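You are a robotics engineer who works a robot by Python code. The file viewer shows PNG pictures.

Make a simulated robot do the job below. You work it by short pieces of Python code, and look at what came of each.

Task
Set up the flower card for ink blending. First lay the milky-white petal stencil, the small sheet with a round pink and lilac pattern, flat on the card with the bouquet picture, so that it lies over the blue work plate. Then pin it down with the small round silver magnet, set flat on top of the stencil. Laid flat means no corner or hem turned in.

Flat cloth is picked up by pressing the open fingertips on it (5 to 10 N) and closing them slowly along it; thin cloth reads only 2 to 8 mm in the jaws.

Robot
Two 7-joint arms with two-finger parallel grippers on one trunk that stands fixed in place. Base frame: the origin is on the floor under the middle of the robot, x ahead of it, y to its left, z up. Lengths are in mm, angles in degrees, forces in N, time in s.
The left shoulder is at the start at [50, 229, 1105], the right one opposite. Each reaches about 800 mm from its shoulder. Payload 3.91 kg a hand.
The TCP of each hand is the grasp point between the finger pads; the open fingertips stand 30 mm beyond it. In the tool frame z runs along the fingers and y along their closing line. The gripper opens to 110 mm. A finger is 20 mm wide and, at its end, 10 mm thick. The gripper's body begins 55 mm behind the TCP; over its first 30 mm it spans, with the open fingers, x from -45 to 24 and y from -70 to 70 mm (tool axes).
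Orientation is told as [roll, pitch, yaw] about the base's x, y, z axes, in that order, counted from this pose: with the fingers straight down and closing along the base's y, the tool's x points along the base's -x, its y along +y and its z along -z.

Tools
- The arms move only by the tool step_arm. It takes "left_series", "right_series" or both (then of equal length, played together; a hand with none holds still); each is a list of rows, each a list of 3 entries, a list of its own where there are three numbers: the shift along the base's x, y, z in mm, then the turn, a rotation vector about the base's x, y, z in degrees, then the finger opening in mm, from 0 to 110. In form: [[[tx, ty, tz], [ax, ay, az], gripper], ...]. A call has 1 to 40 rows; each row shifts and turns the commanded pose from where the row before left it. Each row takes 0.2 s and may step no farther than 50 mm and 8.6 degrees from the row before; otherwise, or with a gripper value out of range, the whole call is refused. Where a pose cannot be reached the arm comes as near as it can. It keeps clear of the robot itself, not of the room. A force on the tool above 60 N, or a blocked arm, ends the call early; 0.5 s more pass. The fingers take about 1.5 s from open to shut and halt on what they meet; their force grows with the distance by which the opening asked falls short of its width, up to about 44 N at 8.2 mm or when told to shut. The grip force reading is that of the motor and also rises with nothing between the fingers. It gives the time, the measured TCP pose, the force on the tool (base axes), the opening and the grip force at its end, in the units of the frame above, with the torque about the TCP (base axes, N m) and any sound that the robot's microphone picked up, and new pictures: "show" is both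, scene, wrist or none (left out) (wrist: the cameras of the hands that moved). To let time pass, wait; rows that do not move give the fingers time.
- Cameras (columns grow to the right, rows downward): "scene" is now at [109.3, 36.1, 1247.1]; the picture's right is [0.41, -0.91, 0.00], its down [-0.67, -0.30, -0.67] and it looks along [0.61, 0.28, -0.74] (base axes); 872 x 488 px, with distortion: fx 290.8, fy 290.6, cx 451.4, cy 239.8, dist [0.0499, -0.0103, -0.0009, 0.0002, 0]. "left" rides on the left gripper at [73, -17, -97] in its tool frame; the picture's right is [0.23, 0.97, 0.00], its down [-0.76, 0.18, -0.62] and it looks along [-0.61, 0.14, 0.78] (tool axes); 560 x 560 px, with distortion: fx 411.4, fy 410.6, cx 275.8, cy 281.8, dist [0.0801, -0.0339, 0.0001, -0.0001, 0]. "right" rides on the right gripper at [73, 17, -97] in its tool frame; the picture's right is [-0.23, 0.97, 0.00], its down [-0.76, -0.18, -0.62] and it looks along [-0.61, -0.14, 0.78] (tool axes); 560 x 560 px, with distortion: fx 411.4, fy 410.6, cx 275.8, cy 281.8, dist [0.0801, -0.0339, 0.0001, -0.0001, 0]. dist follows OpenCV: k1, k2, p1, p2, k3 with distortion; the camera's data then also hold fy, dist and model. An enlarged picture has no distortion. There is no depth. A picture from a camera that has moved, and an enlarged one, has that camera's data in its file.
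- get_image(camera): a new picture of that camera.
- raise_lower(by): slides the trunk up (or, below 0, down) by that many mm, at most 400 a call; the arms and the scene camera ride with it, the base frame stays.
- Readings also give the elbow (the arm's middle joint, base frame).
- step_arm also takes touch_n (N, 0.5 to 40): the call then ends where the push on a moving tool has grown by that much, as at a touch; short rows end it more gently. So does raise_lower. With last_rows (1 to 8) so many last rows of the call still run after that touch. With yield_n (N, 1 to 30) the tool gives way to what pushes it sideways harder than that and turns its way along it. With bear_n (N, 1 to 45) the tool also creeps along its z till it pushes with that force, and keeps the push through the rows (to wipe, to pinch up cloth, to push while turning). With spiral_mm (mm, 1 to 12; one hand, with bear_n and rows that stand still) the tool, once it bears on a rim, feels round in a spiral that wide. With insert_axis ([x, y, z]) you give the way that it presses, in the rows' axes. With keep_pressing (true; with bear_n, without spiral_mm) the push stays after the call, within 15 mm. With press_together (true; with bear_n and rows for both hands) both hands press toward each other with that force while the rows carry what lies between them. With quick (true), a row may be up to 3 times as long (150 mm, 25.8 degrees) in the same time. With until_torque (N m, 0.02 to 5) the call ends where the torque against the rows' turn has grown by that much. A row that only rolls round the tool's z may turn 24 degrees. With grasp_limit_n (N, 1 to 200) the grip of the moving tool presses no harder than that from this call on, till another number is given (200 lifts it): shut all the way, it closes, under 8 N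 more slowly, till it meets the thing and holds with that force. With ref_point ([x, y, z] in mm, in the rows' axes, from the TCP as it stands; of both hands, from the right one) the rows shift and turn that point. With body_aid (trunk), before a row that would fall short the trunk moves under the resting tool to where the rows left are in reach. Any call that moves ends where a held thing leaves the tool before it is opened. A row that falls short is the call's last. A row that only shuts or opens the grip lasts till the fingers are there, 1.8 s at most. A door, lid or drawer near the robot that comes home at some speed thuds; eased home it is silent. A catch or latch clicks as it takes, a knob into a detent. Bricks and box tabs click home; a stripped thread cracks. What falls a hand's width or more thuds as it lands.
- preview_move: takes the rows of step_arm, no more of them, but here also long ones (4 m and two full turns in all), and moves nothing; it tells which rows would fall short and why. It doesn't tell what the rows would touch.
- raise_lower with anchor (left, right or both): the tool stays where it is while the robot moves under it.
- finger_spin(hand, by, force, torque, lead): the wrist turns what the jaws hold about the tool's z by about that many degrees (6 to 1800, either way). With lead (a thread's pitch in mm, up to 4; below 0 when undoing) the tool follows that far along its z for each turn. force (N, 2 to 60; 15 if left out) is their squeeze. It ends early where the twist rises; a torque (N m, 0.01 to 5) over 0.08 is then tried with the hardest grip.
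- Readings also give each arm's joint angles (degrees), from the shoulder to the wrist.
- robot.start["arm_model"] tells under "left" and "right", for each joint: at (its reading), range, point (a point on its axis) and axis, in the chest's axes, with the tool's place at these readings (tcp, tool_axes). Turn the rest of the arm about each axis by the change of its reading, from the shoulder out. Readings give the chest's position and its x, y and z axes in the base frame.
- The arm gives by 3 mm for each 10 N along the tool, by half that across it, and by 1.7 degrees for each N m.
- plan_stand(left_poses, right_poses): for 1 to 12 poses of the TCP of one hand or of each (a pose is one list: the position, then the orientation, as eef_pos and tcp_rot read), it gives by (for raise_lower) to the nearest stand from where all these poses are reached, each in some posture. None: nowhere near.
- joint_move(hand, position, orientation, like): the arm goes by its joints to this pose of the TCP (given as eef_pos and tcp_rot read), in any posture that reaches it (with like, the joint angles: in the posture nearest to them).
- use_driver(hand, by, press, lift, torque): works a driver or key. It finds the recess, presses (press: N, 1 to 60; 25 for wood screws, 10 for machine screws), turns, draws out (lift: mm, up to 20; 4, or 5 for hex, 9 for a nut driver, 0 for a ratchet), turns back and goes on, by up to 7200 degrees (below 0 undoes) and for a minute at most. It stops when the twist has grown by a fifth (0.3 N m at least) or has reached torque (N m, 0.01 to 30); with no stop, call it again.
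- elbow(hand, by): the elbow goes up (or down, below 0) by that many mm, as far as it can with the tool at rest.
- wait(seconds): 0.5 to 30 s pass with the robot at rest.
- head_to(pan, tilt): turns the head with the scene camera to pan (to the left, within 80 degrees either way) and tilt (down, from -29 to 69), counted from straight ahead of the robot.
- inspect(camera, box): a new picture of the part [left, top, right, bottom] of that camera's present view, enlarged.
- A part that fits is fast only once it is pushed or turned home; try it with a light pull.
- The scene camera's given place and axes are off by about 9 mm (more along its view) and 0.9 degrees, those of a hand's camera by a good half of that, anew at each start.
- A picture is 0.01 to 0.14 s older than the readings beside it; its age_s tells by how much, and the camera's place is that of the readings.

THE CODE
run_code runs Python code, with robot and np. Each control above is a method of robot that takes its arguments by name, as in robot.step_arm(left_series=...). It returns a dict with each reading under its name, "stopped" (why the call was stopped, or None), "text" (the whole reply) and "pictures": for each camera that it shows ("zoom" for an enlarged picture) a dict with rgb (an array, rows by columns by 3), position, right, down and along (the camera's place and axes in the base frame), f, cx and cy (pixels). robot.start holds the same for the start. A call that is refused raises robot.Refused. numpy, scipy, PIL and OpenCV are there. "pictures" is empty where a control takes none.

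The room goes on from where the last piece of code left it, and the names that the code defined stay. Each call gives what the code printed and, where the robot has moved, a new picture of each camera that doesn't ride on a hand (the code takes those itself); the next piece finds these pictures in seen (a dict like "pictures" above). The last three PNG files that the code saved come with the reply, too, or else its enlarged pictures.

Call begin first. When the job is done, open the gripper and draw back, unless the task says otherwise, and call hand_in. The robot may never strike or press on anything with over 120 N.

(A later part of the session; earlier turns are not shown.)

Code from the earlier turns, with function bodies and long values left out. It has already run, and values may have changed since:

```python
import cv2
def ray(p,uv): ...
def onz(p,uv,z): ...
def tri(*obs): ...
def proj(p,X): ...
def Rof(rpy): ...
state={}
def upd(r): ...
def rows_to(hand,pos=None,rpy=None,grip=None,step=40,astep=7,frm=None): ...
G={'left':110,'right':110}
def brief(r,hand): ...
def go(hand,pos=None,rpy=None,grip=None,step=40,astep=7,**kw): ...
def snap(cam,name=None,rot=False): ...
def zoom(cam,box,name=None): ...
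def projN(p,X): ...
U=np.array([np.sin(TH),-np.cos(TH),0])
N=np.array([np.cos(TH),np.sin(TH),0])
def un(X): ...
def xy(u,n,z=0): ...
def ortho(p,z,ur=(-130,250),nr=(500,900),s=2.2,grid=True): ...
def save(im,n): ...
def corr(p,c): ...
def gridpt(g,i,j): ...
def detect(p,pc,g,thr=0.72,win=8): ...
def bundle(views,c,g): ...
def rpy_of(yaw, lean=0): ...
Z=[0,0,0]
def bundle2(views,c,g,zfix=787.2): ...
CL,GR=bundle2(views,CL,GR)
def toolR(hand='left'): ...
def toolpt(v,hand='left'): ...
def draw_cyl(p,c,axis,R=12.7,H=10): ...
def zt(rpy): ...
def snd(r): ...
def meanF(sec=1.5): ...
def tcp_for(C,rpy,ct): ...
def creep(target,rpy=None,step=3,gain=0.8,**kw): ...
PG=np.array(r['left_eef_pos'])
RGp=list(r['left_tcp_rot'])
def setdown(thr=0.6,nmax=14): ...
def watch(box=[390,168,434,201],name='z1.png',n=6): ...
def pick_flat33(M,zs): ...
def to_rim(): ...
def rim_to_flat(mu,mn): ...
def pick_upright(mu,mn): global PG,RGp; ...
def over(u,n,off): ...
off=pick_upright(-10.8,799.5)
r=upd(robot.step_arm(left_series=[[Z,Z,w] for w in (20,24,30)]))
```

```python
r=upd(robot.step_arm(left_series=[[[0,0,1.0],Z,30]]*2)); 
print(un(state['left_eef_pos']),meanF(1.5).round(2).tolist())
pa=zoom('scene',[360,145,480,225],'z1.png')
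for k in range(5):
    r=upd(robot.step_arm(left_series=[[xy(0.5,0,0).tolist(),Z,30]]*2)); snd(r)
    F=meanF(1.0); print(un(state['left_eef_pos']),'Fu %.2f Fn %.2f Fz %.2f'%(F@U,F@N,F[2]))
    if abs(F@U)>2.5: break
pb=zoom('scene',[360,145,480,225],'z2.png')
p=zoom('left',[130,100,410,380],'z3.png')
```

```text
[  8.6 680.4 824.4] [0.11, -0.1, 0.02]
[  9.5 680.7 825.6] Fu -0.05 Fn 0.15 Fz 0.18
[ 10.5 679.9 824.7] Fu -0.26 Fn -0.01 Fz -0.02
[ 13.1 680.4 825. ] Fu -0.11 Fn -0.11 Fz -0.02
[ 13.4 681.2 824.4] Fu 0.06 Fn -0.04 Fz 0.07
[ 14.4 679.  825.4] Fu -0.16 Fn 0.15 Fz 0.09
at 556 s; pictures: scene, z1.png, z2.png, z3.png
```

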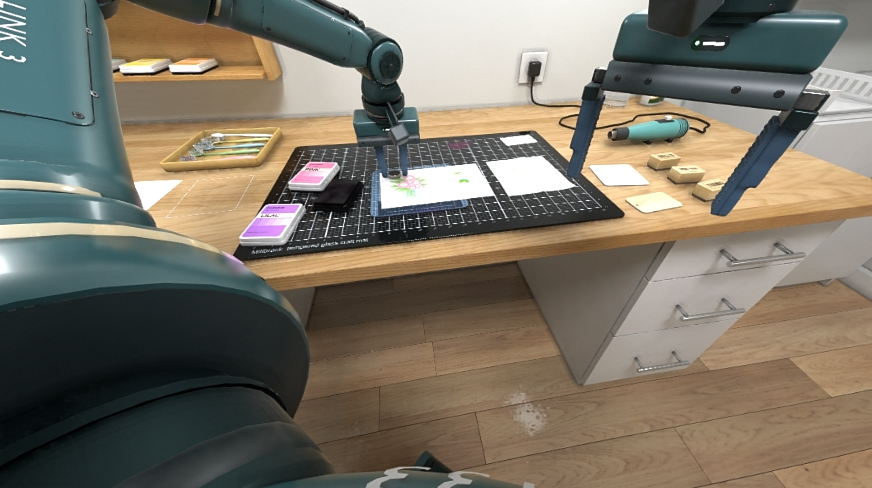

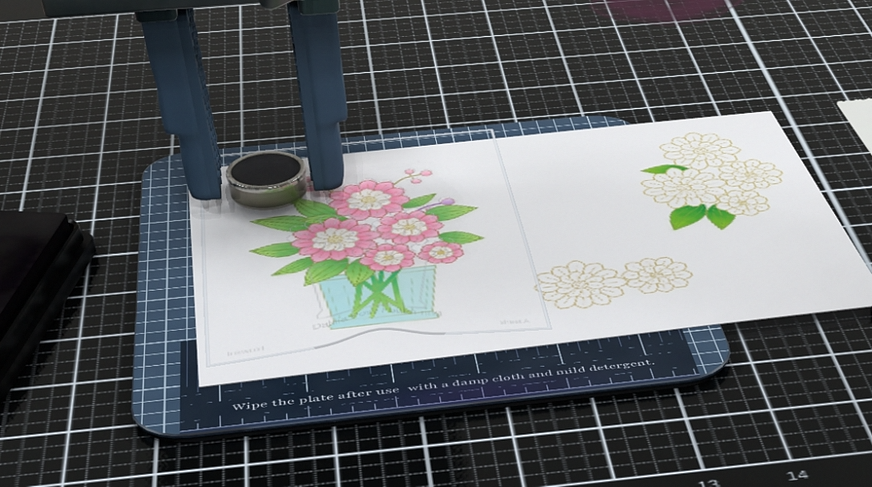

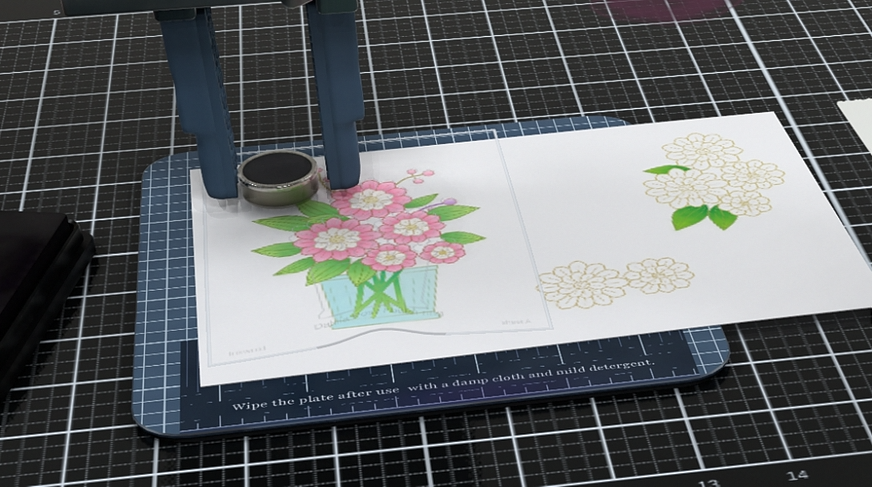

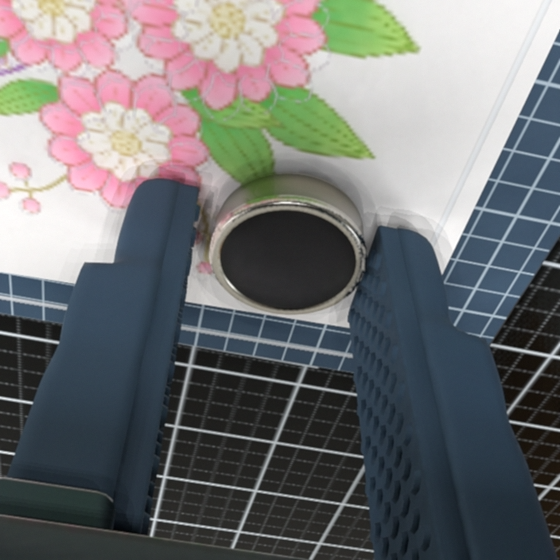

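```python
r=upd(robot.step_arm(left_series=[[xy(-1.5,0,0).tolist(),Z,40],[Z,Z,50]]+[[[0,0,3],Z,50]]*4+[[[0,0,8],Z,50]]*2)); G['left']=50; brief(r,'left')
def find_dark(u,n,z=801.3):
    Lk=snap('left'); q=proj(corr(Lk,CL),xy(u,n,z))
    Zk=zoom('left',[q[0]-80,q[1]-80,q[0]+80,q[1]+80])
    im=ortho(corr(Zk,CL),z,(u-25,u+25),(n-25,n+25),8,grid=False); save(im,'o1.png')
    g=cv2.GaussianBlur(im.max(2),(0,0),2); m=((g<85)&(g>3)).astype('u1')
    m=cv2.morphologyEx(m,cv2.MORPH_OPEN,cv2.getStructuringElement(cv2.MORPH_ELLIPSE,(61,61)))
    nl,lab,st,cen=cv2.connectedComponentsWithStats(m)
    k=1+np.argmin(np.linalg.norm(cen[1:]-200,axis=1)); print('area dia',2*np.sqrt(st[k,4]/np.pi)/8)
    return np.array([u-25+cen[k,0]/8,n+25-cen[k,1]/8])
M=find_dark(14,685); print(M)
pick_flat33(M,791.5)
p=zoom('left',[170,140,370,340],'z2.png')
```

```text
t 557.9 stop None pos [490.3, 472.2, 852.9] rot [0.3, -12.9, 45.1] F [0.2, -0.4, 0.2] T [0.02, -0.02, 0.0] w 49.8 gf 0.1 elbow [174.3, 450.2, 1122.3]
area dia 23.691764297944168
[ 13.6 683.2]
t 559.7 stop None pos [484.2, 466.6, 851.7] rot [0.1, -33.1, 44.8] F [0.5, -0.1, 0.4] T [0.02, -0.01, 0.02] w 49.8 gf 0.0 elbow [142.2, 457.3, 1132.4]
t 561.8 stop None pos [485.3, 467.5, 830.3] rot [0.1, -33.1, 44.8] F [-0.2, 0.8, 0.0] T [0.0, 0.02, -0.02] w 49.8 gf 0.2 elbow [151.0, 457.2, 1127.6]
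[ 12.6 673.7 830.3]
t 564.4 stop None pos [484.5, 465.7, 821.8] rot [0.1, -33.1, 44.8] F [-0.4, -0.5, -0.1] T [-0.01, 0.05, 0.02] w 49.8 gf 0.1 elbow [155.6, 460.4, 1127.1]
[ 13.3 671.9 821.8]
t 567.2 stop None pos [484.5, 465.7, 821.8] rot [0.1, -33.1, 44.8] F [-1.5, -0.5, -0.2] T [0.01, -0.01, -0.02] w 25.8 gf 17.5 elbow [155.6, 460.4, 1127.1]
t 568.7 stop None pos [483.7, 466.9, 838.1] rot [0.1, -33.1, 44.8] F [-0.2, 0.0, -0.4] T [0.04, 0.01, -0.03] w 25.8 gf 17.0 elbow [148.4, 460.5, 1126.6]
at 569 s; pictures: scene, o1.png, z2.png
```

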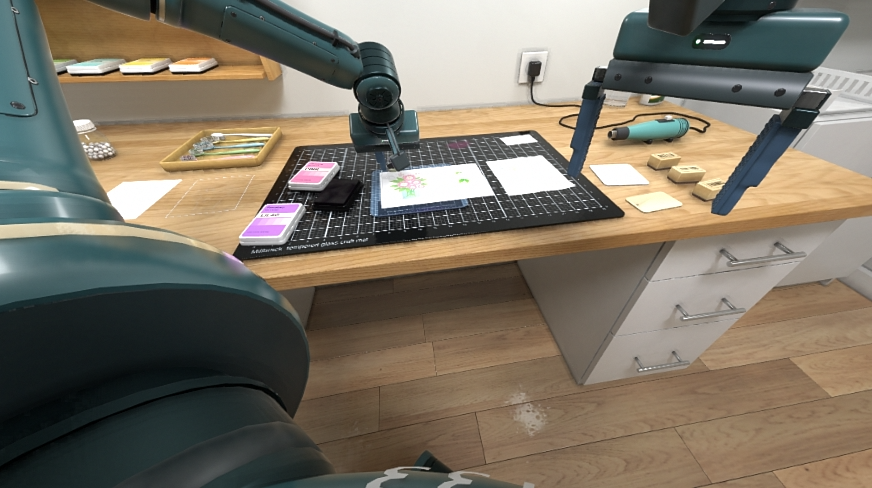

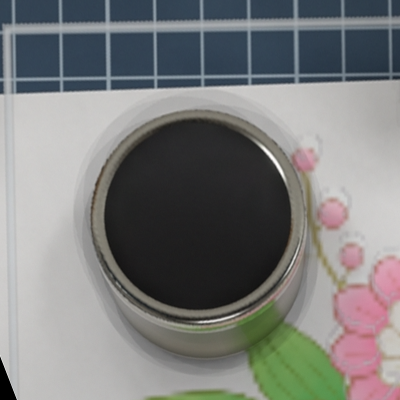

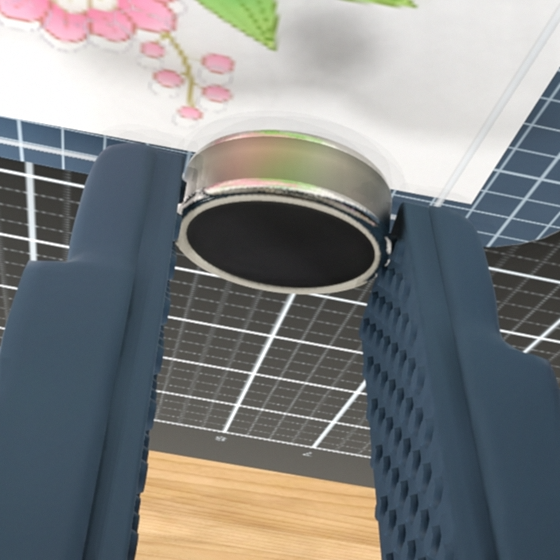

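```python
def to_rim():
    Ct=np.array([6.1,0,26.0])
    r=go('left',xy(-10,780,846),rpy_of(45,25),step=10,astep=3); snd(r)
    ax=toolR()[:,2]
    r=upd(robot.step_arm(left_series=[[Z,(ax*180/24).tolist(),15]]*24)); snd(r)
    assert r['left_width']>24 and not r['stopped']
    RB=[0,55.5,-135]
    r=go('left',tcp_for(xy(-10,803,823),RB,Ct),RB,step=6,astep=2.5); snd(r)
    assert r['left_width']>24 and not r['stopped']
    r=upd(robot.step_arm(left_series=[[[0,0,-2.5],Z,15]]*5+[[Z,Z,15]],touch_n=3))
    r=upd(robot.step_arm(left_series=[[[0,0,-0.7],Z,15]]*22,touch_n=2.5)); brief(r,'left'); snd(r)
    print(un(toolpt(Ct))); assert r['stopped'] and un(toolpt(Ct))[2]<806.5
    r=upd(robot.step_arm(left_series=[[Z,Z,w] for w in (24,28,31,34,37,40,44,48,48)])); snd(r); G['left']=48
    r=upd(robot.wait(seconds=1))
    r=upd(robot.step_arm(left_series=[[[0,0,4],Z,48]]*6))
    RC=[0,16,-135]
    r=go('left',tcp_for(xy(-11,804,800.4+28),RC,np.array([0,0,22.])),RC,step=6,astep=3)
    Lk=snap('left'); q=proj(corr(Lk,CL),xy(-11,804,800))
    Zk=zoom('left',[q[0]-70,q[1]-70,q[0]+70,q[1]+70])
    save(ortho(corr(Zk,CL),800.4,(-40,20),(775,835),8),'o1.png')
to_rim()
```

```text
t 571.5 stop None pos [546.7, 557.0, 847.0] rot [0.0, -24.9, 44.7] F [-1.0, -0.5, -0.4] T [-0.01, 0.03, 0.02] w 25.8 gf 17.2 elbow [196.8, 465.7, 1085.3]
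t 579.5 stop None pos [542.7, 557.8, 831.7] rot [0.5, 55.4, -134.5] F [-0.5, -0.4, -0.4] T [0.03, -0.02, 0.02] w 25.8 gf 16.8 elbow [158.3, 500.7, 1051.2]
t 584.0 stop stopped in row 13 (left hand): the force on the tool changed by as much as was asked; the commanded pose now lies on the row's line, as far along as the tool got pos [543.0, 557.3, 813.7] rot [0.5, 55.5, -134.7] F [-0.7, 0.0, 0.6] T [0.03, -0.03, 0.01] w 25.8 gf 17.2 elbow [163.8, 499.1, 1046.6]
[-10.  802.9 804. ]
t 591.9 stop None pos [557.1, 570.1, 847.7] rot [-0.3, 16.2, -134.7] F [0.7, -0.4, -0.9] T [0.0, -0.02, 0.01] w 48.1 gf 0.1 elbow [228.9, 458.3, 1051.3]
at 592 s; pictures: scene, o1.png
```

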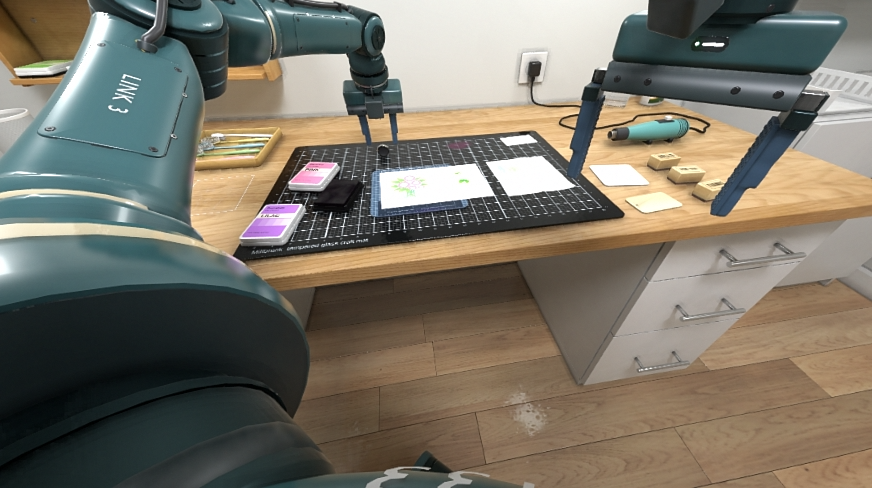

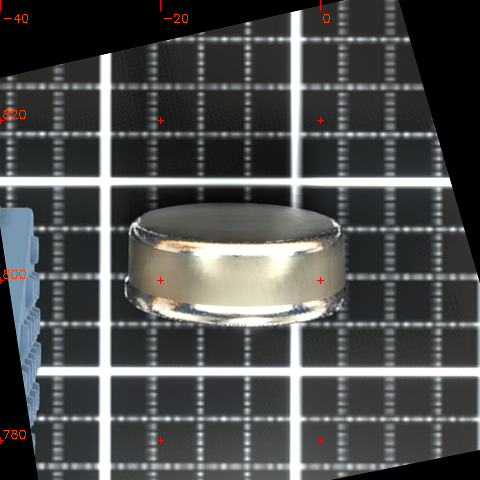

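```python
rim_to_flat(-10.5,802.5)
```

```text
t 593.4 stop None pos [557.1, 569.9, 830.8] rot [-0.3, 16.3, -134.7] F [0.0, 0.0, 0.6] T [0.0, -0.01, -0.01] w 48.1 gf 0.1 elbow [228.0, 462.1, 1044.3]
[ -9.1 796.9 830.8]
t 596.2 stop None pos [556.6, 569.3, 821.6] rot [-0.3, 16.3, -134.7] F [-0.2, 0.1, -0.5] T [-0.01, -0.03, 0.05] w 48.1 gf 0.0 elbow [228.6, 463.0, 1041.1]
[ -9.  796.1 821.6]
t 598.8 stop None pos [556.5, 569.3, 821.6] rot [-0.3, 16.3, -134.7] F [0.0, 0.4, 0.1] T [-0.01, 0.0, -0.02] w 25.7 gf 19.6 elbow [230.7, 464.6, 1044.6]
[ 0.2  0.  22.2]
t 600.2 stop None pos [556.6, 570.8, 836.6] rot [-0.3, 16.3, -134.7] F [-1.4, 0.8, -0.6] T [0.01, -0.03, 0.05] w 25.7 gf 19.4 elbow [227.8, 462.5, 1043.1]
t 603.6 stop None pos [546.8, 561.6, 827.7] rot [-0.1, 56.7, -135.1] F [1.5, 0.7, 0.5] T [0.01, 0.0, 0.0] w 25.7 gf 19.3 elbow [165.5, 492.7, 1059.3]
t 604.8 stop None pos [545.1, 561.3, 817.6] rot [0.0, 56.7, -135.1] F [0.0, -0.7, 0.0] T [0.03, 0.02, -0.02] w 25.7 gf 19.4 elbow [168.9, 494.2, 1054.5]
t 608.1 stop stopped in row 14 (left hand): the force on the tool changed by as much as was asked; the commanded pose now lies on the row's line, as far along as the tool got pos [545.4, 560.1, 811.5] rot [-0.2, 56.8, -134.9] F [0.2, -0.3, -0.1] T [0.02, -0.02, 0.0] w 25.7 gf 19.5 elbow [171.8, 496.7, 1054.3]
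[-10.5 800.4 799.6]
t 610.1 stop None pos [546.1, 562.1, 811.3] rot [-0.1, 56.8, -135.1] F [0.3, -0.3, -0.1] T [-0.02, 0.0, -0.02] w 47.9 gf 0.0 elbow [171.8, 496.7, 1054.3]
t 614.7 stop None pos [539.8, 554.4, 868.5] rot [-0.2, 19.9, -135.1] F [0.2, -0.4, 0.5] T [0.0, 0.02, -0.01] w 47.9 gf 0.0 elbow [194.7, 471.0, 1075.3]
t 619.4 stop None pos [554.1, 569.9, 847.0] rot [-0.2, -13.2, 44.9] F [1.2, 0.0, 0.2] T [0.02, -0.02, -0.01] w 47.9 gf 0.0 elbow [240.3, 439.8, 1070.7]
at 619 s; pictures: scene, o1.png
```

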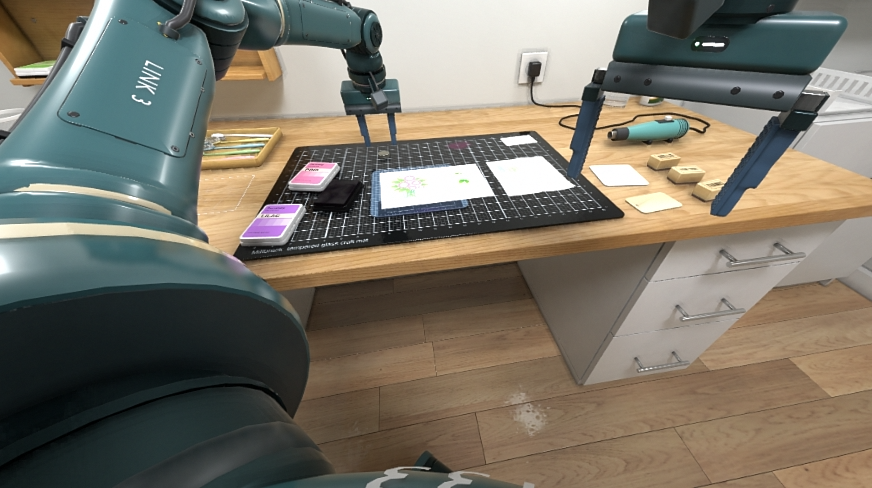

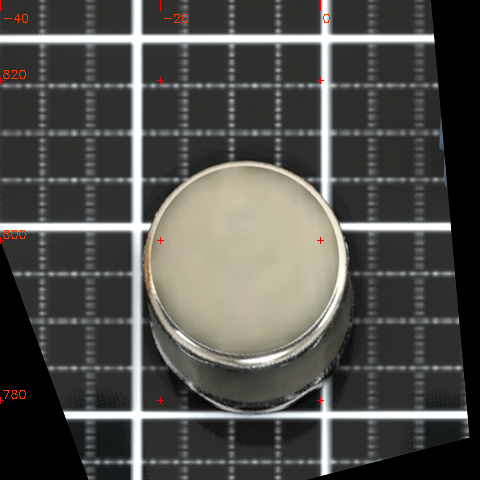

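```python
off=pick_upright(-9.5,797)
print('held in air',meanF(4).round(2).tolist())
r=creep(PG+np.array([0,0,9]),step=3,gain=0.7)
r=creep(PG+np.array([0,0,3]),step=1.2,gain=0.6)
assert setdown(1.0)
r=upd(robot.step_arm(left_series=[[Z,Z,w] for w in (20,24,30)])); brief(r,'left'); snd(r); G['left']=30
watch([361,136,405,169])
print('empty',meanF(4).round(2).tolist())
```

```text
t 620.3 stop None pos [551.3, 567.8, 838.4] rot [-0.2, -13.2, 44.8] F [0.3, 0.3, -0.2] T [-0.02, 0.04, -0.01] w 47.9 gf 0.0 elbow [241.8, 442.5, 1067.4]
t 621.6 stop None pos [551.7, 568.2, 826.7] rot [0.0, -12.7, 44.8] F [0.1, 0.7, -0.5] T [-0.01, 0.02, -0.02] w 47.9 gf 0.1 elbow [244.7, 444.1, 1065.1]
[-11.7 791.9 826.7]
t 623.6 stop None pos [554.0, 568.3, 821.3] rot [0.0, -12.7, 44.8] F [-0.6, 0.2, -0.4] T [0.04, 0.03, 0.0] w 47.9 gf 0.1 elbow [241.8, 441.6, 1059.6]
[-10.1 793.6 821.3]
t 626.0 stop None pos [554.0, 568.3, 821.4] rot [0.0, -12.7, 44.8] F [-0.8, -0.1, 0.0] T [0.02, 0.02, 0.0] w 25.9 gf 15.3 elbow [241.8, 441.6, 1059.6]
t 627.6 stop None pos [555.0, 568.8, 845.1] rot [0.0, -12.7, 44.8] F [0.2, 0.0, 0.5] T [0.02, -0.02, -0.01] w 25.9 gf 14.9 elbow [241.4, 438.7, 1068.8]
held in air [0.03, 0.01, -0.21]
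t 633.0 stop None pos [556.9, 567.4, 831.4] rot [0.0, -12.7, 44.8] F [-0.2, 0.3, 0.7] T [0.0, -0.02, -0.02] w 25.9 gf 15.7 elbow [245.6, 440.3, 1062.0]
[ -7.4 795.  831.4]
t 634.9 stop None pos [553.4, 568.7, 823.8] rot [0.0, -12.7, 44.8] F [0.2, 0.4, -0.5] T [-0.01, -0.02, 0.01] w 25.9 gf 15.4 elbow [246.0, 443.7, 1059.6]
[-10.8 793.4 823.8]
[-10.9 791.7 822.6] [-0.03, 0.04, -0.39]
[-11.7 792.2 821.9] [-0.14, -0.18, -0.19]
[-11.7 792.2 821.3] [0.32, 0.09, 0.67]
[-11.7 792.1 821.3] [0.03, 0.42, 0.94]
t 642.6 stop None pos [551.8, 568.4, 821.2] rot [0.0, -12.8, 44.8] F [-0.2, -0.5, -0.6] T [0.0, 0.01, 0.02] w 31.2 gf 0.0 elbow [241.4, 447.1, 1060.5]
empty [-0.05, -0.09, 0.09]
at 650 s; pictures: scene, z1.png
```

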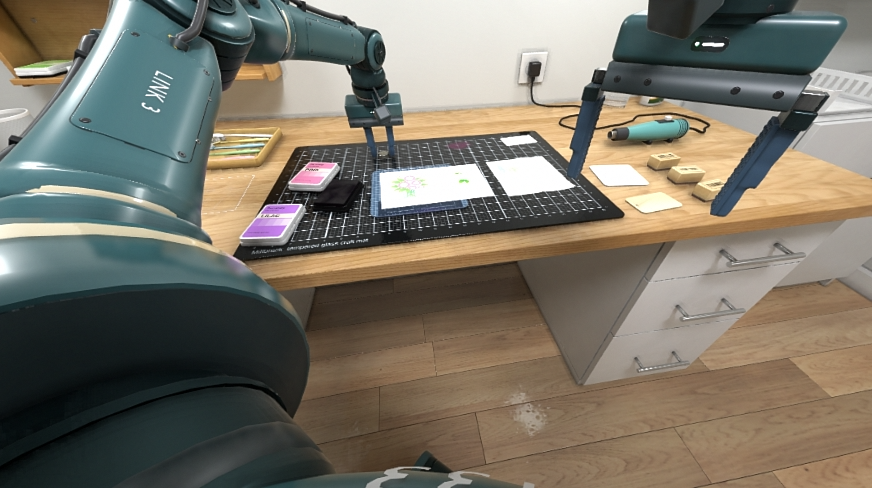

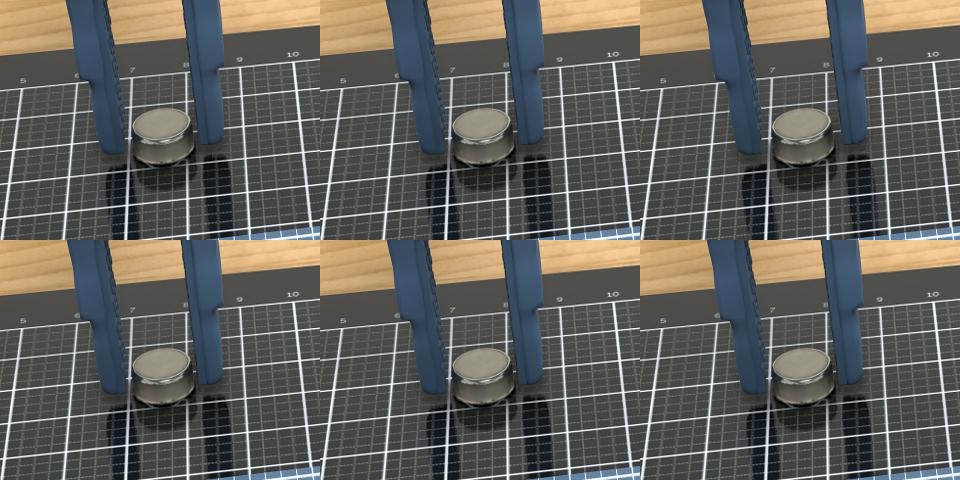

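```python
r=upd(robot.step_arm(left_series=[[Z,Z,w] for w in (26,21,15,15)],grasp_limit_n=18)); brief(r,'left'); G['left']=15
PG=np.array(r['left_eef_pos']); RGp=list(r['left_tcp_rot'])
r=upd(robot.step_arm(left_series=[[[0,0,3],Z,15]]*4+[[[0,0,6],Z,15]]*2)); assert r['left_width']>24
over(50,640,off)
assert setdown(2.0,18)
for k in range(10):
    r=upd(robot.step_arm(left_series=[[[0,0,0.3],Z,15]]*2)); snd(r)
    F=meanF(2.0); print('up',un(state['left_eef_pos']),F.round(2).tolist(),state['left_ft_torque'])
p=zoom('scene',[375,155,445,205],'z2.png')
```

```text
t 651.0 stop None pos [551.8, 568.4, 821.2] rot [0.1, -12.7, 44.8] F [1.1, 0.8, 0.8] T [0.0, 0.05, 0.02] w 25.8 gf 16.9 elbow [241.4, 447.1, 1060.5]
t 656.1 stop None pos [483.1, 415.4, 847.0] rot [0.1, -12.7, 44.8] F [-0.2, 0.3, -0.8] T [-0.01, -0.01, 0.03] w 25.8 gf 17.1 elbow [176.5, 447.8, 1127.5]
t 657.4 stop None pos [485.1, 415.6, 835.3] rot [0.1, -12.7, 44.8] F [0.3, -0.3, -0.3] T [-0.02, 0.01, -0.03] w 25.8 gf 17.3 elbow [177.4, 448.3, 1124.1]
[ 49.1 636.9 835.3]
t 658.9 stop None pos [485.1, 415.7, 829.7] rot [0.1, -12.7, 44.8] F [-0.9, -0.4, -0.3] T [0.02, 0.01, 0.02] w 25.8 gf 17.1 elbow [182.6, 448.0, 1120.6]
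[ 49.1 637.  829.7]
[ 49.6 635.3 828.5] [0.0, 0.15, -0.19]
[ 49.6 635.3 828.6] [-0.12, -0.02, -0.31]
[ 48.9 636.5 826.9] [0.2, 0.04, -0.2]
[ 48.9 636.5 826.9] [-0.35, -0.16, -0.05]
[ 48.4 636.7 826.2] [-0.12, -0.09, -0.31]
[ 49.9 634.9 826.9] [-0.16, 0.19, -0.29]
[ 48.3 635.6 825.6] [0.05, 0.22, 0.25]
[ 48.2 635.4 825.4] [-0.26, -0.13, 2.01]
up [ 48.4 636.3 825.8] [-0.13, 0.04, 0.78] [0.01, -0.01, -0.01]
up [ 48.4 636.3 825.7] [-0.14, 0.0, 0.16] [0.01, -0.02, 0.01]
up [ 50.3 637.5 827.2] [-0.07, -0.14, -0.21] [0.0, -0.02, -0.02]
up [ 50.3 637.5 827.2] [-0.01, -0.03, -0.29] [0.02, 0.01, 0.02]
up [ 48.9 637.4 827.7] [0.06, 0.06, -0.1] [-0.02, 0.01, -0.03]
up [ 50.3 636.6 828. ] [0.1, -0.02, -0.09] [-0.02, 0.0, 0.04]
up [ 49.1 635.8 830.8] [0.13, -0.16, -0.33] [0.03, 0.02, 0.01]
up [ 49.1 635.8 830.8] [0.08, 0.02, -0.17] [-0.01, 0.03, -0.06]
up [ 48.4 637.6 831. ] [-0.12, -0.04, -0.12] [0.0, -0.02, -0.03]
up [ 48.4 637.6 831. ] [-0.14, 0.01, -0.29] [-0.01, 0.02, 0.01]
at 697 s; pictures: scene, z2.png
```

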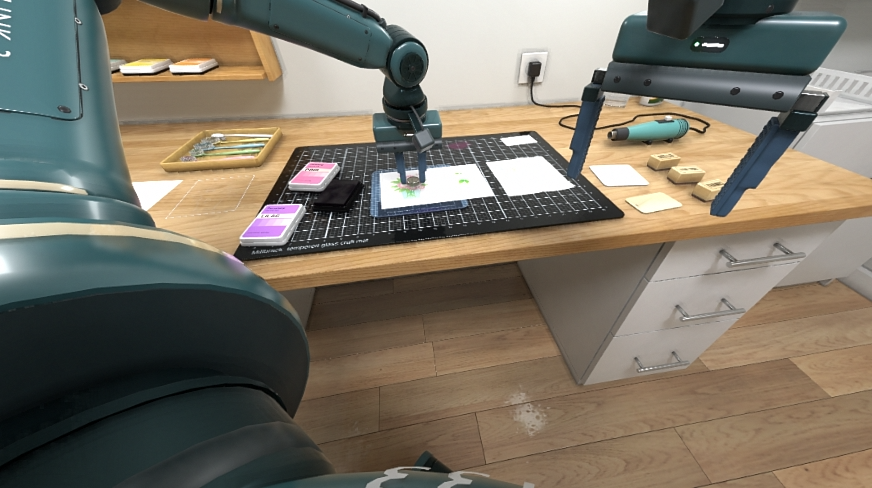

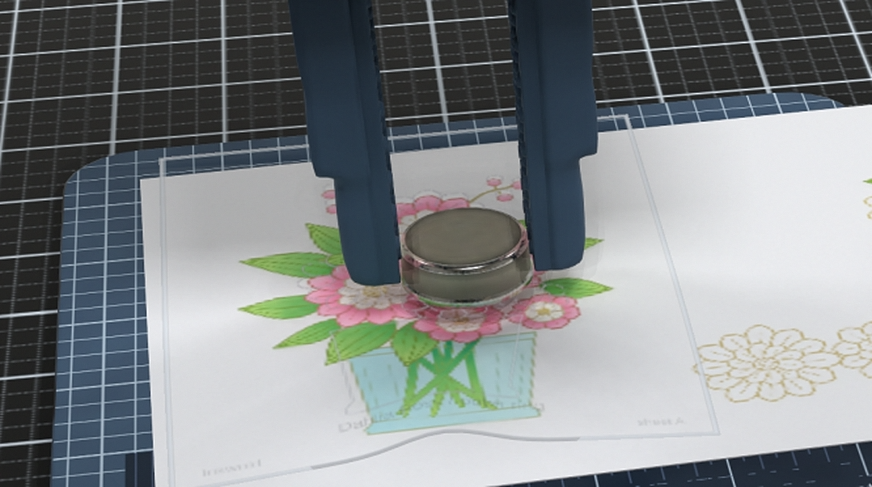

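```python
r=upd(robot.step_arm(left_series=[[[0,0,4],Z,15]]*3))
over(119,660,off)
assert setdown(0.7,18)
r=upd(robot.step_arm(left_series=[[Z,Z,w] for w in (20,24,30)])); brief(r,'left'); snd(r); G['left']=30
watch([422,160,466,193])
p=zoom('left',[130,100,410,380],'z3.png')
```

```text
t 699.9 stop None pos [547.1, 379.9, 846.4] rot [-0.1, -12.8, 45.3] F [0.2, -1.3, -0.4] T [-0.03, 0.04, 0.01] w 25.8 gf 17.2 elbow [234.5, 426.8, 1100.5]
t 701.1 stop None pos [545.3, 381.9, 835.9] rot [0.1, -12.7, 45.3] F [-0.8, -0.1, -0.3] T [0.0, -0.03, -0.02] w 25.8 gf 16.9 elbow [236.4, 429.2, 1093.5]
[115.5 655.6 835.9]
t 702.6 stop None pos [549.2, 380.2, 830.1] rot [0.2, -12.7, 45.4] F [0.4, -0.2, -0.1] T [-0.02, 0.01, -0.03] w 25.8 gf 16.9 elbow [238.0, 426.1, 1092.2]
[119.5 657.2 830.1]
[118.4 657.1 828.4] [0.27, 0.19, -0.15]
[118.4 657.1 828.4] [-0.1, -0.18, -0.44]
[117.9 657.  828.1] [-0.09, 0.09, -0.13]
[118.6 657.  826.1] [0.18, 0.08, -0.29]
[119.3 655.8 827.4] [0.0, 0.16, -0.17]
[118.2 656.6 827.1] [0.23, 0.07, 0.62]
t 713.5 stop None pos [547.9, 380.7, 827.1] rot [0.1, -12.7, 45.3] F [-0.7, -0.7, 0.5] T [-0.02, 0.01, -0.02] w 30.2 gf 0.0 elbow [238.4, 429.9, 1090.6]
at 717 s; pictures: scene, z1.png, z3.png
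```

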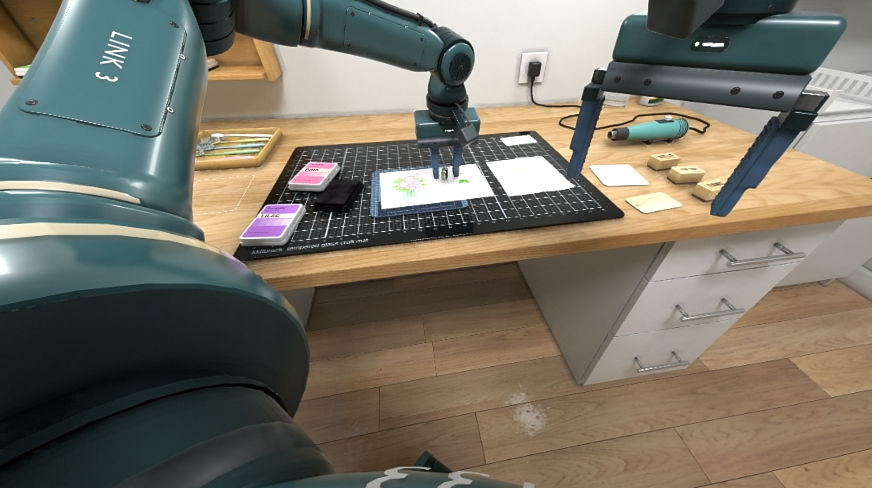

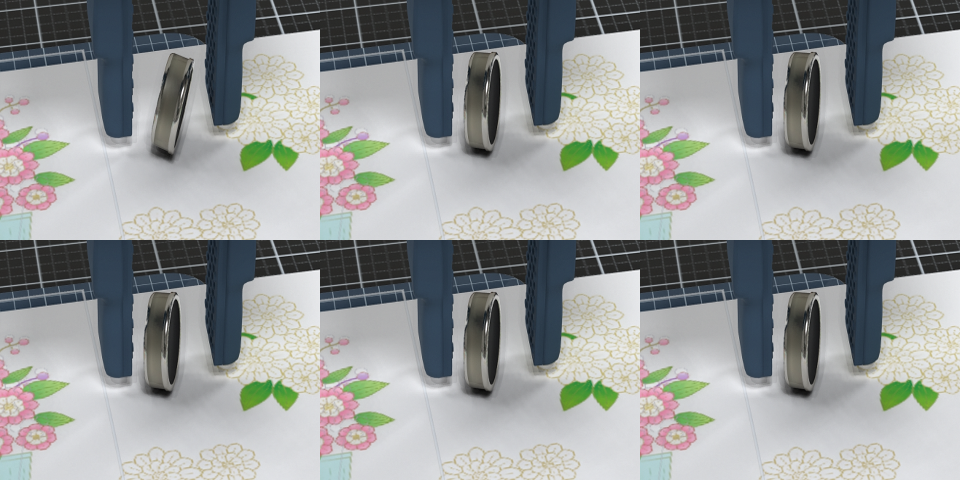

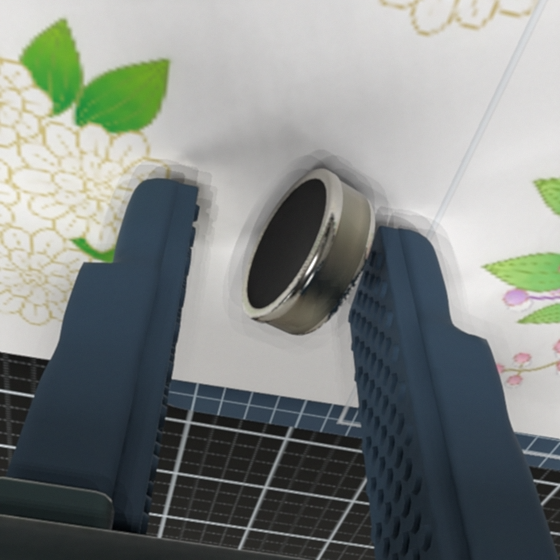

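```python
r=upd(robot.step_arm(left_series=[[Z,Z,38],[Z,Z,50]]+[[[0,0,4],Z,50]]*4+[[[0,0,8],Z,50]]*3)); G['left']=50; brief(r,'left')
r=go('left',xy(112,660,868),rpy_of(-45,10),step=10,astep=7); print(r['left_joint angles'])
Lk=snap('left'); q=proj(corr(Lk,CL),xy(116,662,804))
Zk=zoom('left',[q[0]-80,q[1]-80,q[0]+80,q[1]+80],'z1.png')
save(ortho(corr(Zk,CL),804.2,(85,145),(630,690),8),'o1.png')
p=zoom('scene',[360,140,500,225],'z3.png')
```

```text
t 719.9 stop None pos [549.6, 380.3, 865.0] rot [0.1, -12.7, 45.3] F [-0.2, 0.0, 0.3] T [0.0, -0.02, -0.01] w 50.2 gf 0.2 elbow [233.3, 421.1, 1104.7]
t 723.0 stop None pos [546.1, 387.0, 867.6] rot [0.1, -9.8, -45.3] F [-1.0, 0.2, 0.5] T [-0.03, 0.0, 0.02] w 50.2 gf 0.1 elbow [222.4, 456.1, 1064.5]
[-52.9, 129.6, 49.1, 71.9, 120.0, -79.2, -33.3]
at 723 s; pictures: scene, z1.png, o1.png, z3.png
```

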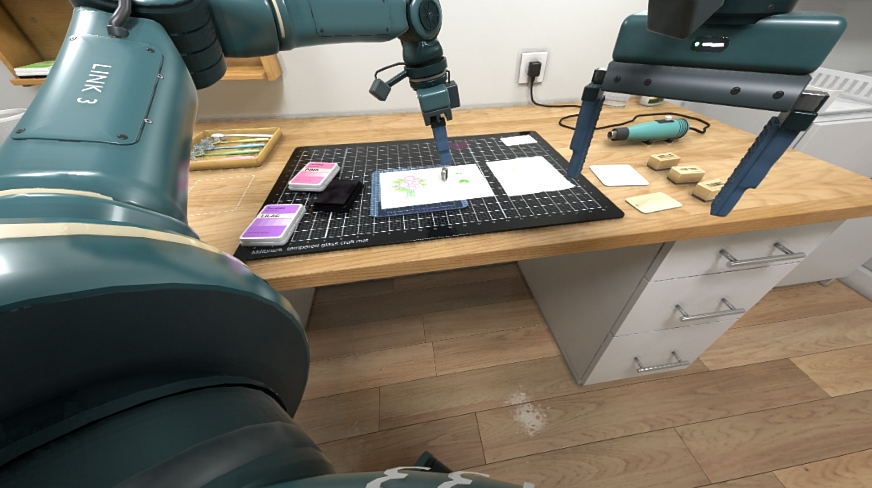

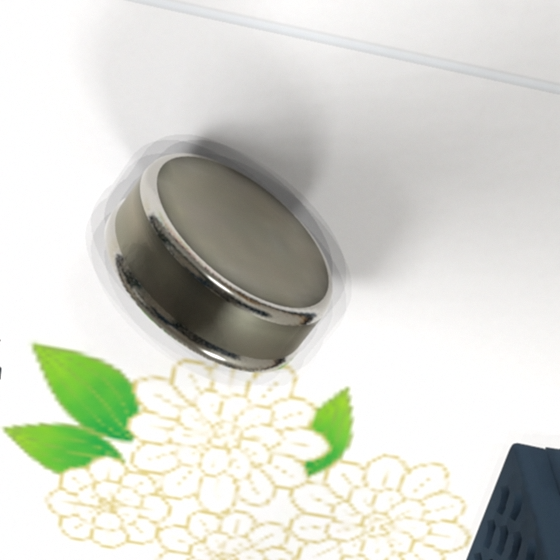

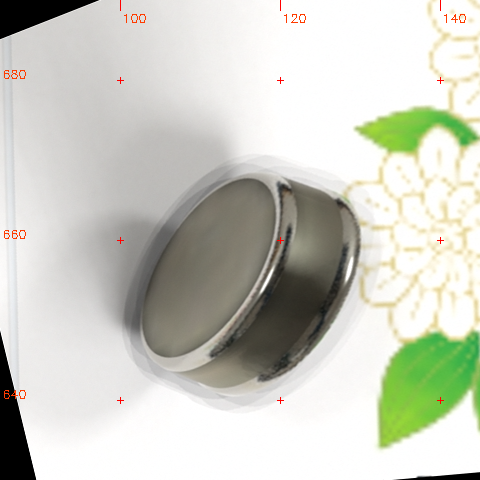

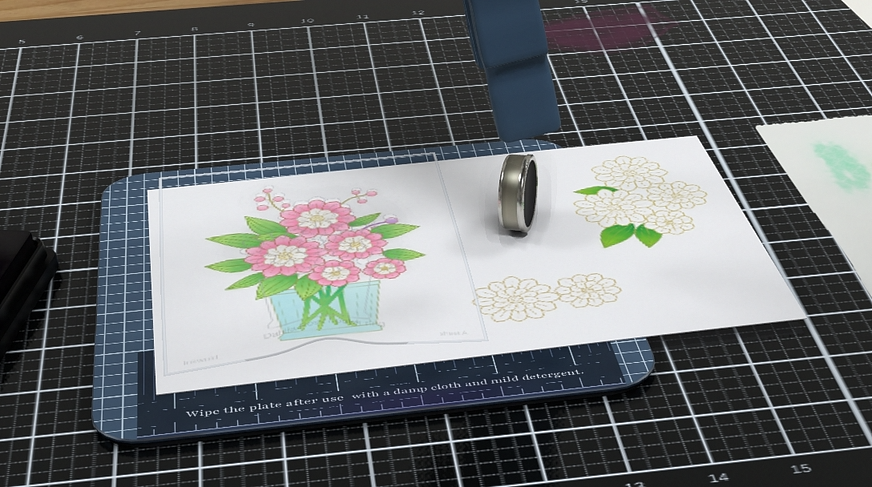

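```python
RG=rpy_of(104,-12); C=xy(115.6,653.9,804.2)
TG=tcp_for(C,RG,np.array([0,0,22.]))
r=go('left',xy(112,660,875),rpy_of(30,0),step=10,astep=7)
r=go('left',TG+np.array([0,0,35]),RG,step=10,astep=7); print(r['left_joint angles'])
Lk=snap('left'); q=proj(corr(Lk,CL),C)
Zk=zoom('left',[q[0]-80,q[1]-80,q[0]+80,q[1]+80])
a_=np.radians(-31); save(draw_cyl(corr(Zk,CL),C,xy(np.cos(a_),np.sin(a_)),R=13.2),'z1.png')
```

```text
t 725.6 stop None pos [544.6, 389.0, 875.6] rot [0.0, 0.1, 30.3] F [-0.5, 0.1, -0.1] T [-0.02, -0.01, -0.01] w 50.2 gf 0.1 elbow [244.8, 420.4, 1087.5]
t 728.2 stop None pos [544.2, 383.5, 860.1] rot [-0.1, 11.8, 103.6] F [0.5, 0.2, 0.6] T [-0.02, 0.0, 0.03] w 50.2 gf 0.0 elbow [234.5, 438.2, 1082.4]
[-49.9, 135.6, 35.5, 66.9, 136.1, -77.4, 107.7]
at 728 s; pictures: scene, z1.png
```

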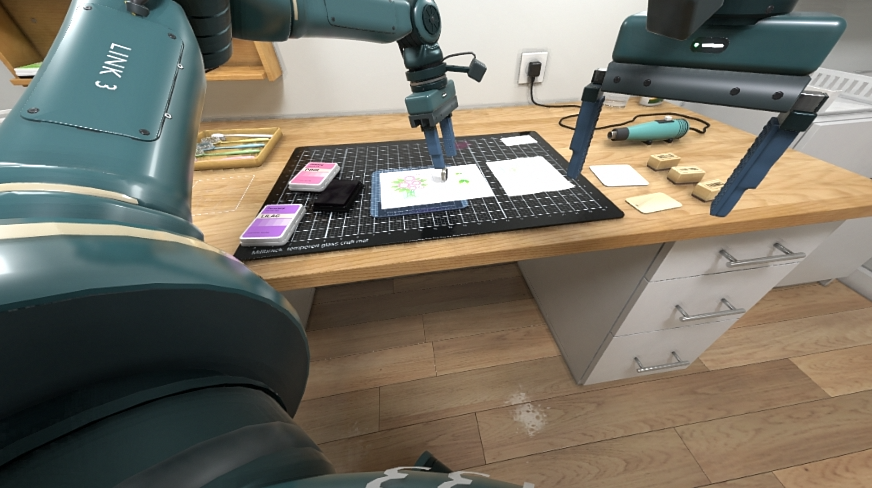

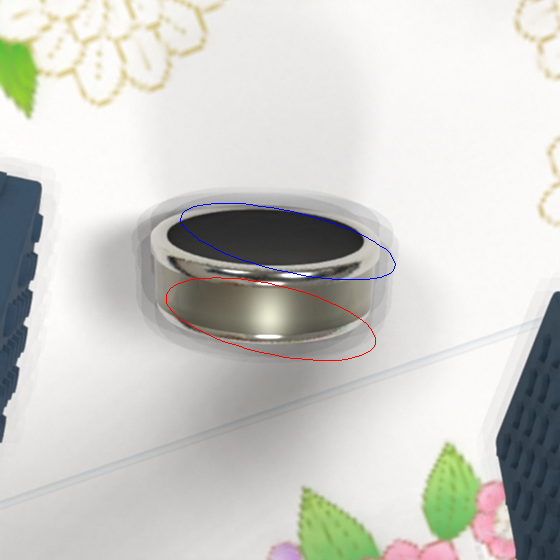

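```python
Zc=corr(Zk,CL)
pts=np.array([un(onz(Zc,q,804.2)) for q in [(265,238),(168,238),(364,239)]]); print(pts)
d=pts[1]-pts[2]; d=d[:2]/np.linalg.norm(d[:2]); axd=np.array([d[1],-d[0]]); 
if axd[0]<0: axd=-axd
angd=np.degrees(np.arctan2(axd[1],axd[0])); print(angd)
cm=pts[0][:2]-5*axd; C=xy(cm[0],cm[1],804.2); print(cm)
RG=rpy_of(135+angd,-12); TG=tcp_for(C,RG,np.array([0,-0.7,22.]))
r=go('left',TG+np.array([0,0,25]),RG,step=5,astep=4)
r=creep(TG+np.array([0,0,8]),step=3,gain=0.7)
r=creep(TG+np.array([0,0,-0.3]),step=1,gain=0.6,touch_n=2.0)
p=zoom('left',[150,120,390,360],'z1.png')
assert not r['stopped']
r=upd(robot.step_arm(left_series=[[Z,Z,w] for w in (45,40,35,31,28,25,21,15,15)],grasp_limit_n=22)); brief(r,'left'); snd(r); G['left']=15
Cb=toolR().T@(C-np.array(r['left_eef_pos'])); Cb[1]=0; print(Cb)
r=upd(robot.step_arm(left_series=[[[0,0,3],Z,15]]*6)); brief(r,'left'); snd(r)
p=zoom('left',[170,140,370,340],'z2.png')
```

```text
[[121.  653.9 804.2]
 [124.8 664.9 804.2]
 [116.9 642.7 804.2]]
-19.661898915867372
[116.3 655.6]
t 729.2 stop None pos [542.4, 386.1, 851.4] rot [-0.1, 12.3, 115.6] F [0.7, 0.5, 0.4] T [0.0, -0.03, -0.02] w 50.2 gf 0.1 elbow [229.6, 443.8, 1080.7]
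t 730.9 stop None pos [542.3, 385.1, 833.6] rot [0.0, 12.2, 115.4] F [-1.1, 0.1, -0.3] T [0.04, 0.0, 0.01] w 50.2 gf 0.0 elbow [233.5, 443.6, 1075.6]
[111.2 655.8 833.6]
t 733.3 stop None pos [544.7, 384.7, 825.7] rot [0.0, 12.2, 115.4] F [-0.2, 0.0, -0.2] T [0.0, -0.01, -0.01] w 50.2 gf 0.0 elbow [232.7, 444.6, 1075.0]
[113.1 657.2 825.7]
t 736.1 stop None pos [544.7, 384.7, 825.8] rot [0.0, 12.2, 115.4] F [0.2, 0.7, -0.3] T [-0.01, -0.01, -0.02] w 25.9 gf 19.8 elbow [231.5, 444.9, 1070.5]
[-1.2  0.  21.8]
t 737.6 stop None pos [543.2, 385.6, 842.9] rot [0.0, 12.2, 115.4] F [-0.1, -0.1, 0.7] T [-0.03, 0.02, 0.04] w 25.9 gf 19.7 elbow [233.4, 444.3, 1079.8]
at 738 s; pictures: scene, z1.png, z2.png
```

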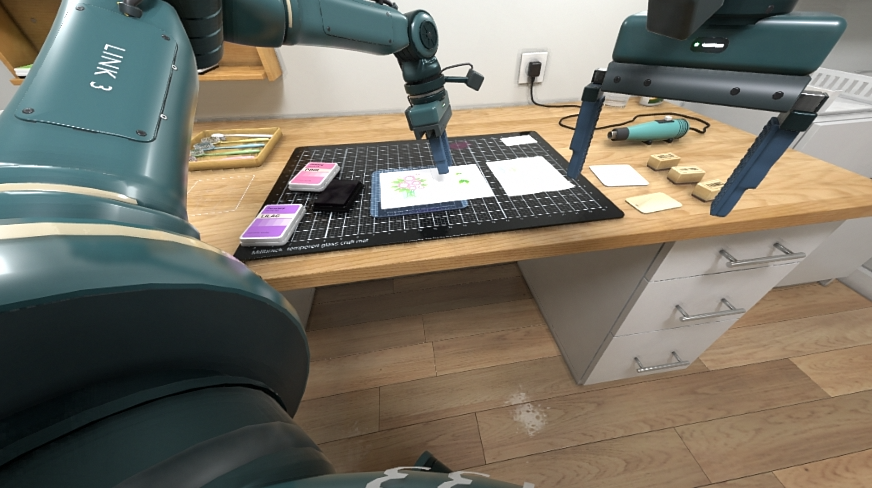

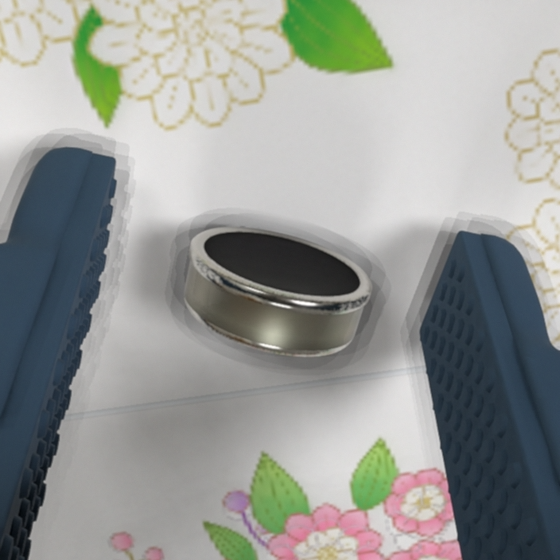

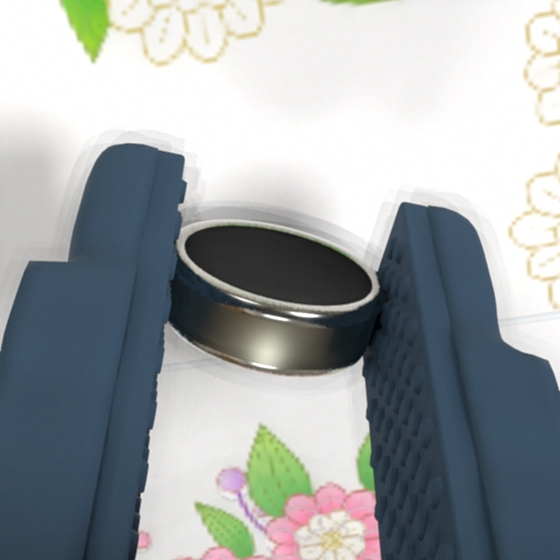

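```python
r=go('left',xy(70,645,845),rpy_of(45,0),step=8,astep=5); snd(r)
RP=rpy_of(45,38)
r=go('left',tcp_for(xy(46,640,820),RP,Cb),RP,step=6,astep=3); snd(r)
assert r['left_width']>24
r=upd(robot.step_arm(left_series=[[[0,0,-2.5],Z,15]]*4+[[Z,Z,15]],touch_n=3)); brief(r,'left')
r=upd(robot.step_arm(left_series=[[[0,0,-0.5],Z,15]]*22,touch_n=1.8)); brief(r,'left'); snd(r)
print(un(toolpt(Cb)),un(toolpt([9,0,30])))
assert r['stopped'] and un(toolpt(Cb))[2]<807
r=upd(robot.step_arm(left_series=[[[0,0,0.7],Z,15]]))
r=upd(robot.step_arm(left_series=[[Z,Z,40]],show='wrist')); brief(r,'left'); snd(r); G['left']=40
ims=[cv2.resize(r['pictures']['left']['rgb'][120:360,150:390],(300,300))]
for k in range(5):
    p=snap('left'); ims.append(cv2.resize(p['rgb'][120:360,150:390],(300,300)))
    if k>=1: r=upd(robot.wait(seconds=0.7)); snd(r)
save(np.vstack([np.hstack(ims[:3]),np.hstack(ims[3:])]),'z1.png')
```

```text
t 741.1 stop None pos [507.6, 406.0, 845.5] rot [0.1, -0.3, 45.3] F [0.5, -0.4, -0.5] T [0.05, -0.03, 0.04] w 25.9 gf 19.1 elbow [214.9, 458.7, 1076.8]
t 744.1 stop None pos [474.8, 409.8, 836.1] rot [-0.1, -37.9, 45.0] F [-0.3, 0.6, -0.5] T [0.0, 0.03, -0.03] w 25.9 gf 18.8 elbow [155.6, 475.4, 1097.0]
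t 745.3 stop None pos [474.3, 409.3, 827.3] rot [-0.2, -37.8, 44.8] F [0.4, -0.9, -0.7] T [0.0, 0.0, -0.02] w 25.9 gf 19.6 elbow [158.1, 478.5, 1092.6]
t 748.7 stop stopped in row 14 (left hand): the force on the tool changed by as much as was asked; the commanded pose now lies on the row's line, as far along as the tool got pos [473.6, 409.4, 820.6] rot [-0.1, -37.8, 44.9] F [0.0, 0.0, 0.7] T [0.02, -0.01, 0.02] w 25.9 gf 19.2 elbow [163.4, 479.6, 1092.8]
[ 45.5 638.7 804.1] [ 45.5 635.7 791.4]
t 749.7 stop None pos [474.3, 410.0, 822.7] rot [-0.1, -37.8, 45.0] F [-0.2, -0.4, -0.3] T [0.0, 0.02, 0.0] w 40.8 gf 0.0 elbow [163.4, 479.6, 1092.8]
at 753 s; pictures: scene, z1.png
```

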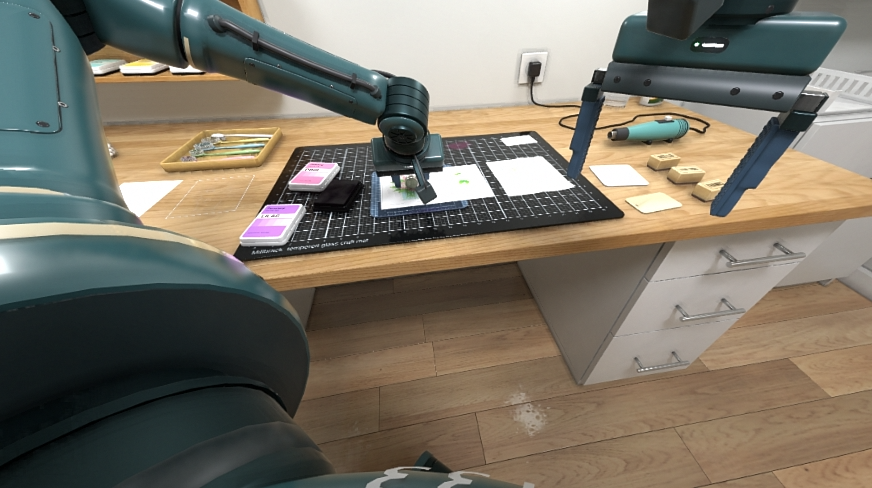

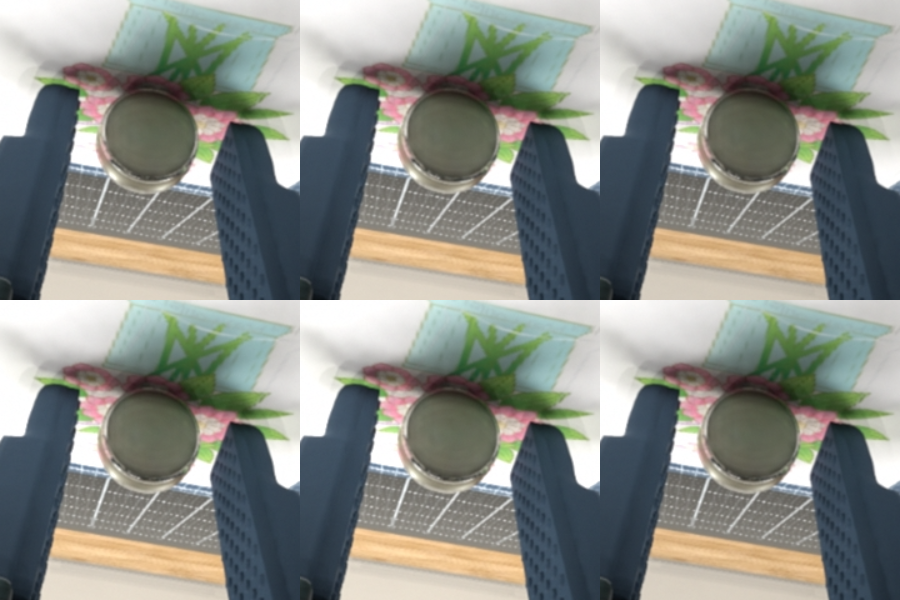

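```python
r=upd(robot.step_arm(left_series=[[Z,Z,50]]+[[[0,0,4],Z,50]]*4+[[[0,0,8],Z,50]]*2)); G['left']=50; brief(r,'left')
r=go('left',xy(46,640,865),rpy_of(45,-12),step=8,astep=4)
Lk=snap('left'); q=proj(corr(Lk,CL),xy(46,636,804))
Zk=zoom('left',[q[0]-80,q[1]-80,q[0]+80,q[1]+80],'z1.png')
save(ortho(corr(Zk,CL),804.5,(15,75),(605,665),8),'o1.png')
p=zoom('scene',[360,140,500,225],'z3.png')
```

```text
t 754.7 stop None pos [473.8, 408.8, 853.5] rot [-0.1, -37.8, 45.0] F [0.6, 0.4, 0.5] T [0.02, 0.01, -0.03] w 49.8 gf 0.0 elbow [152.0, 481.7, 1102.3]
t 757.8 stop None pos [486.1, 420.9, 865.8] rot [0.1, 12.0, 45.1] F [-0.1, 0.6, 0.1] T [0.03, 0.02, 0.01] w 49.8 gf 0.0 elbow [213.6, 456.2, 1077.2]
at 758 s; pictures: scene, z1.png, o1.png, z3.png
```

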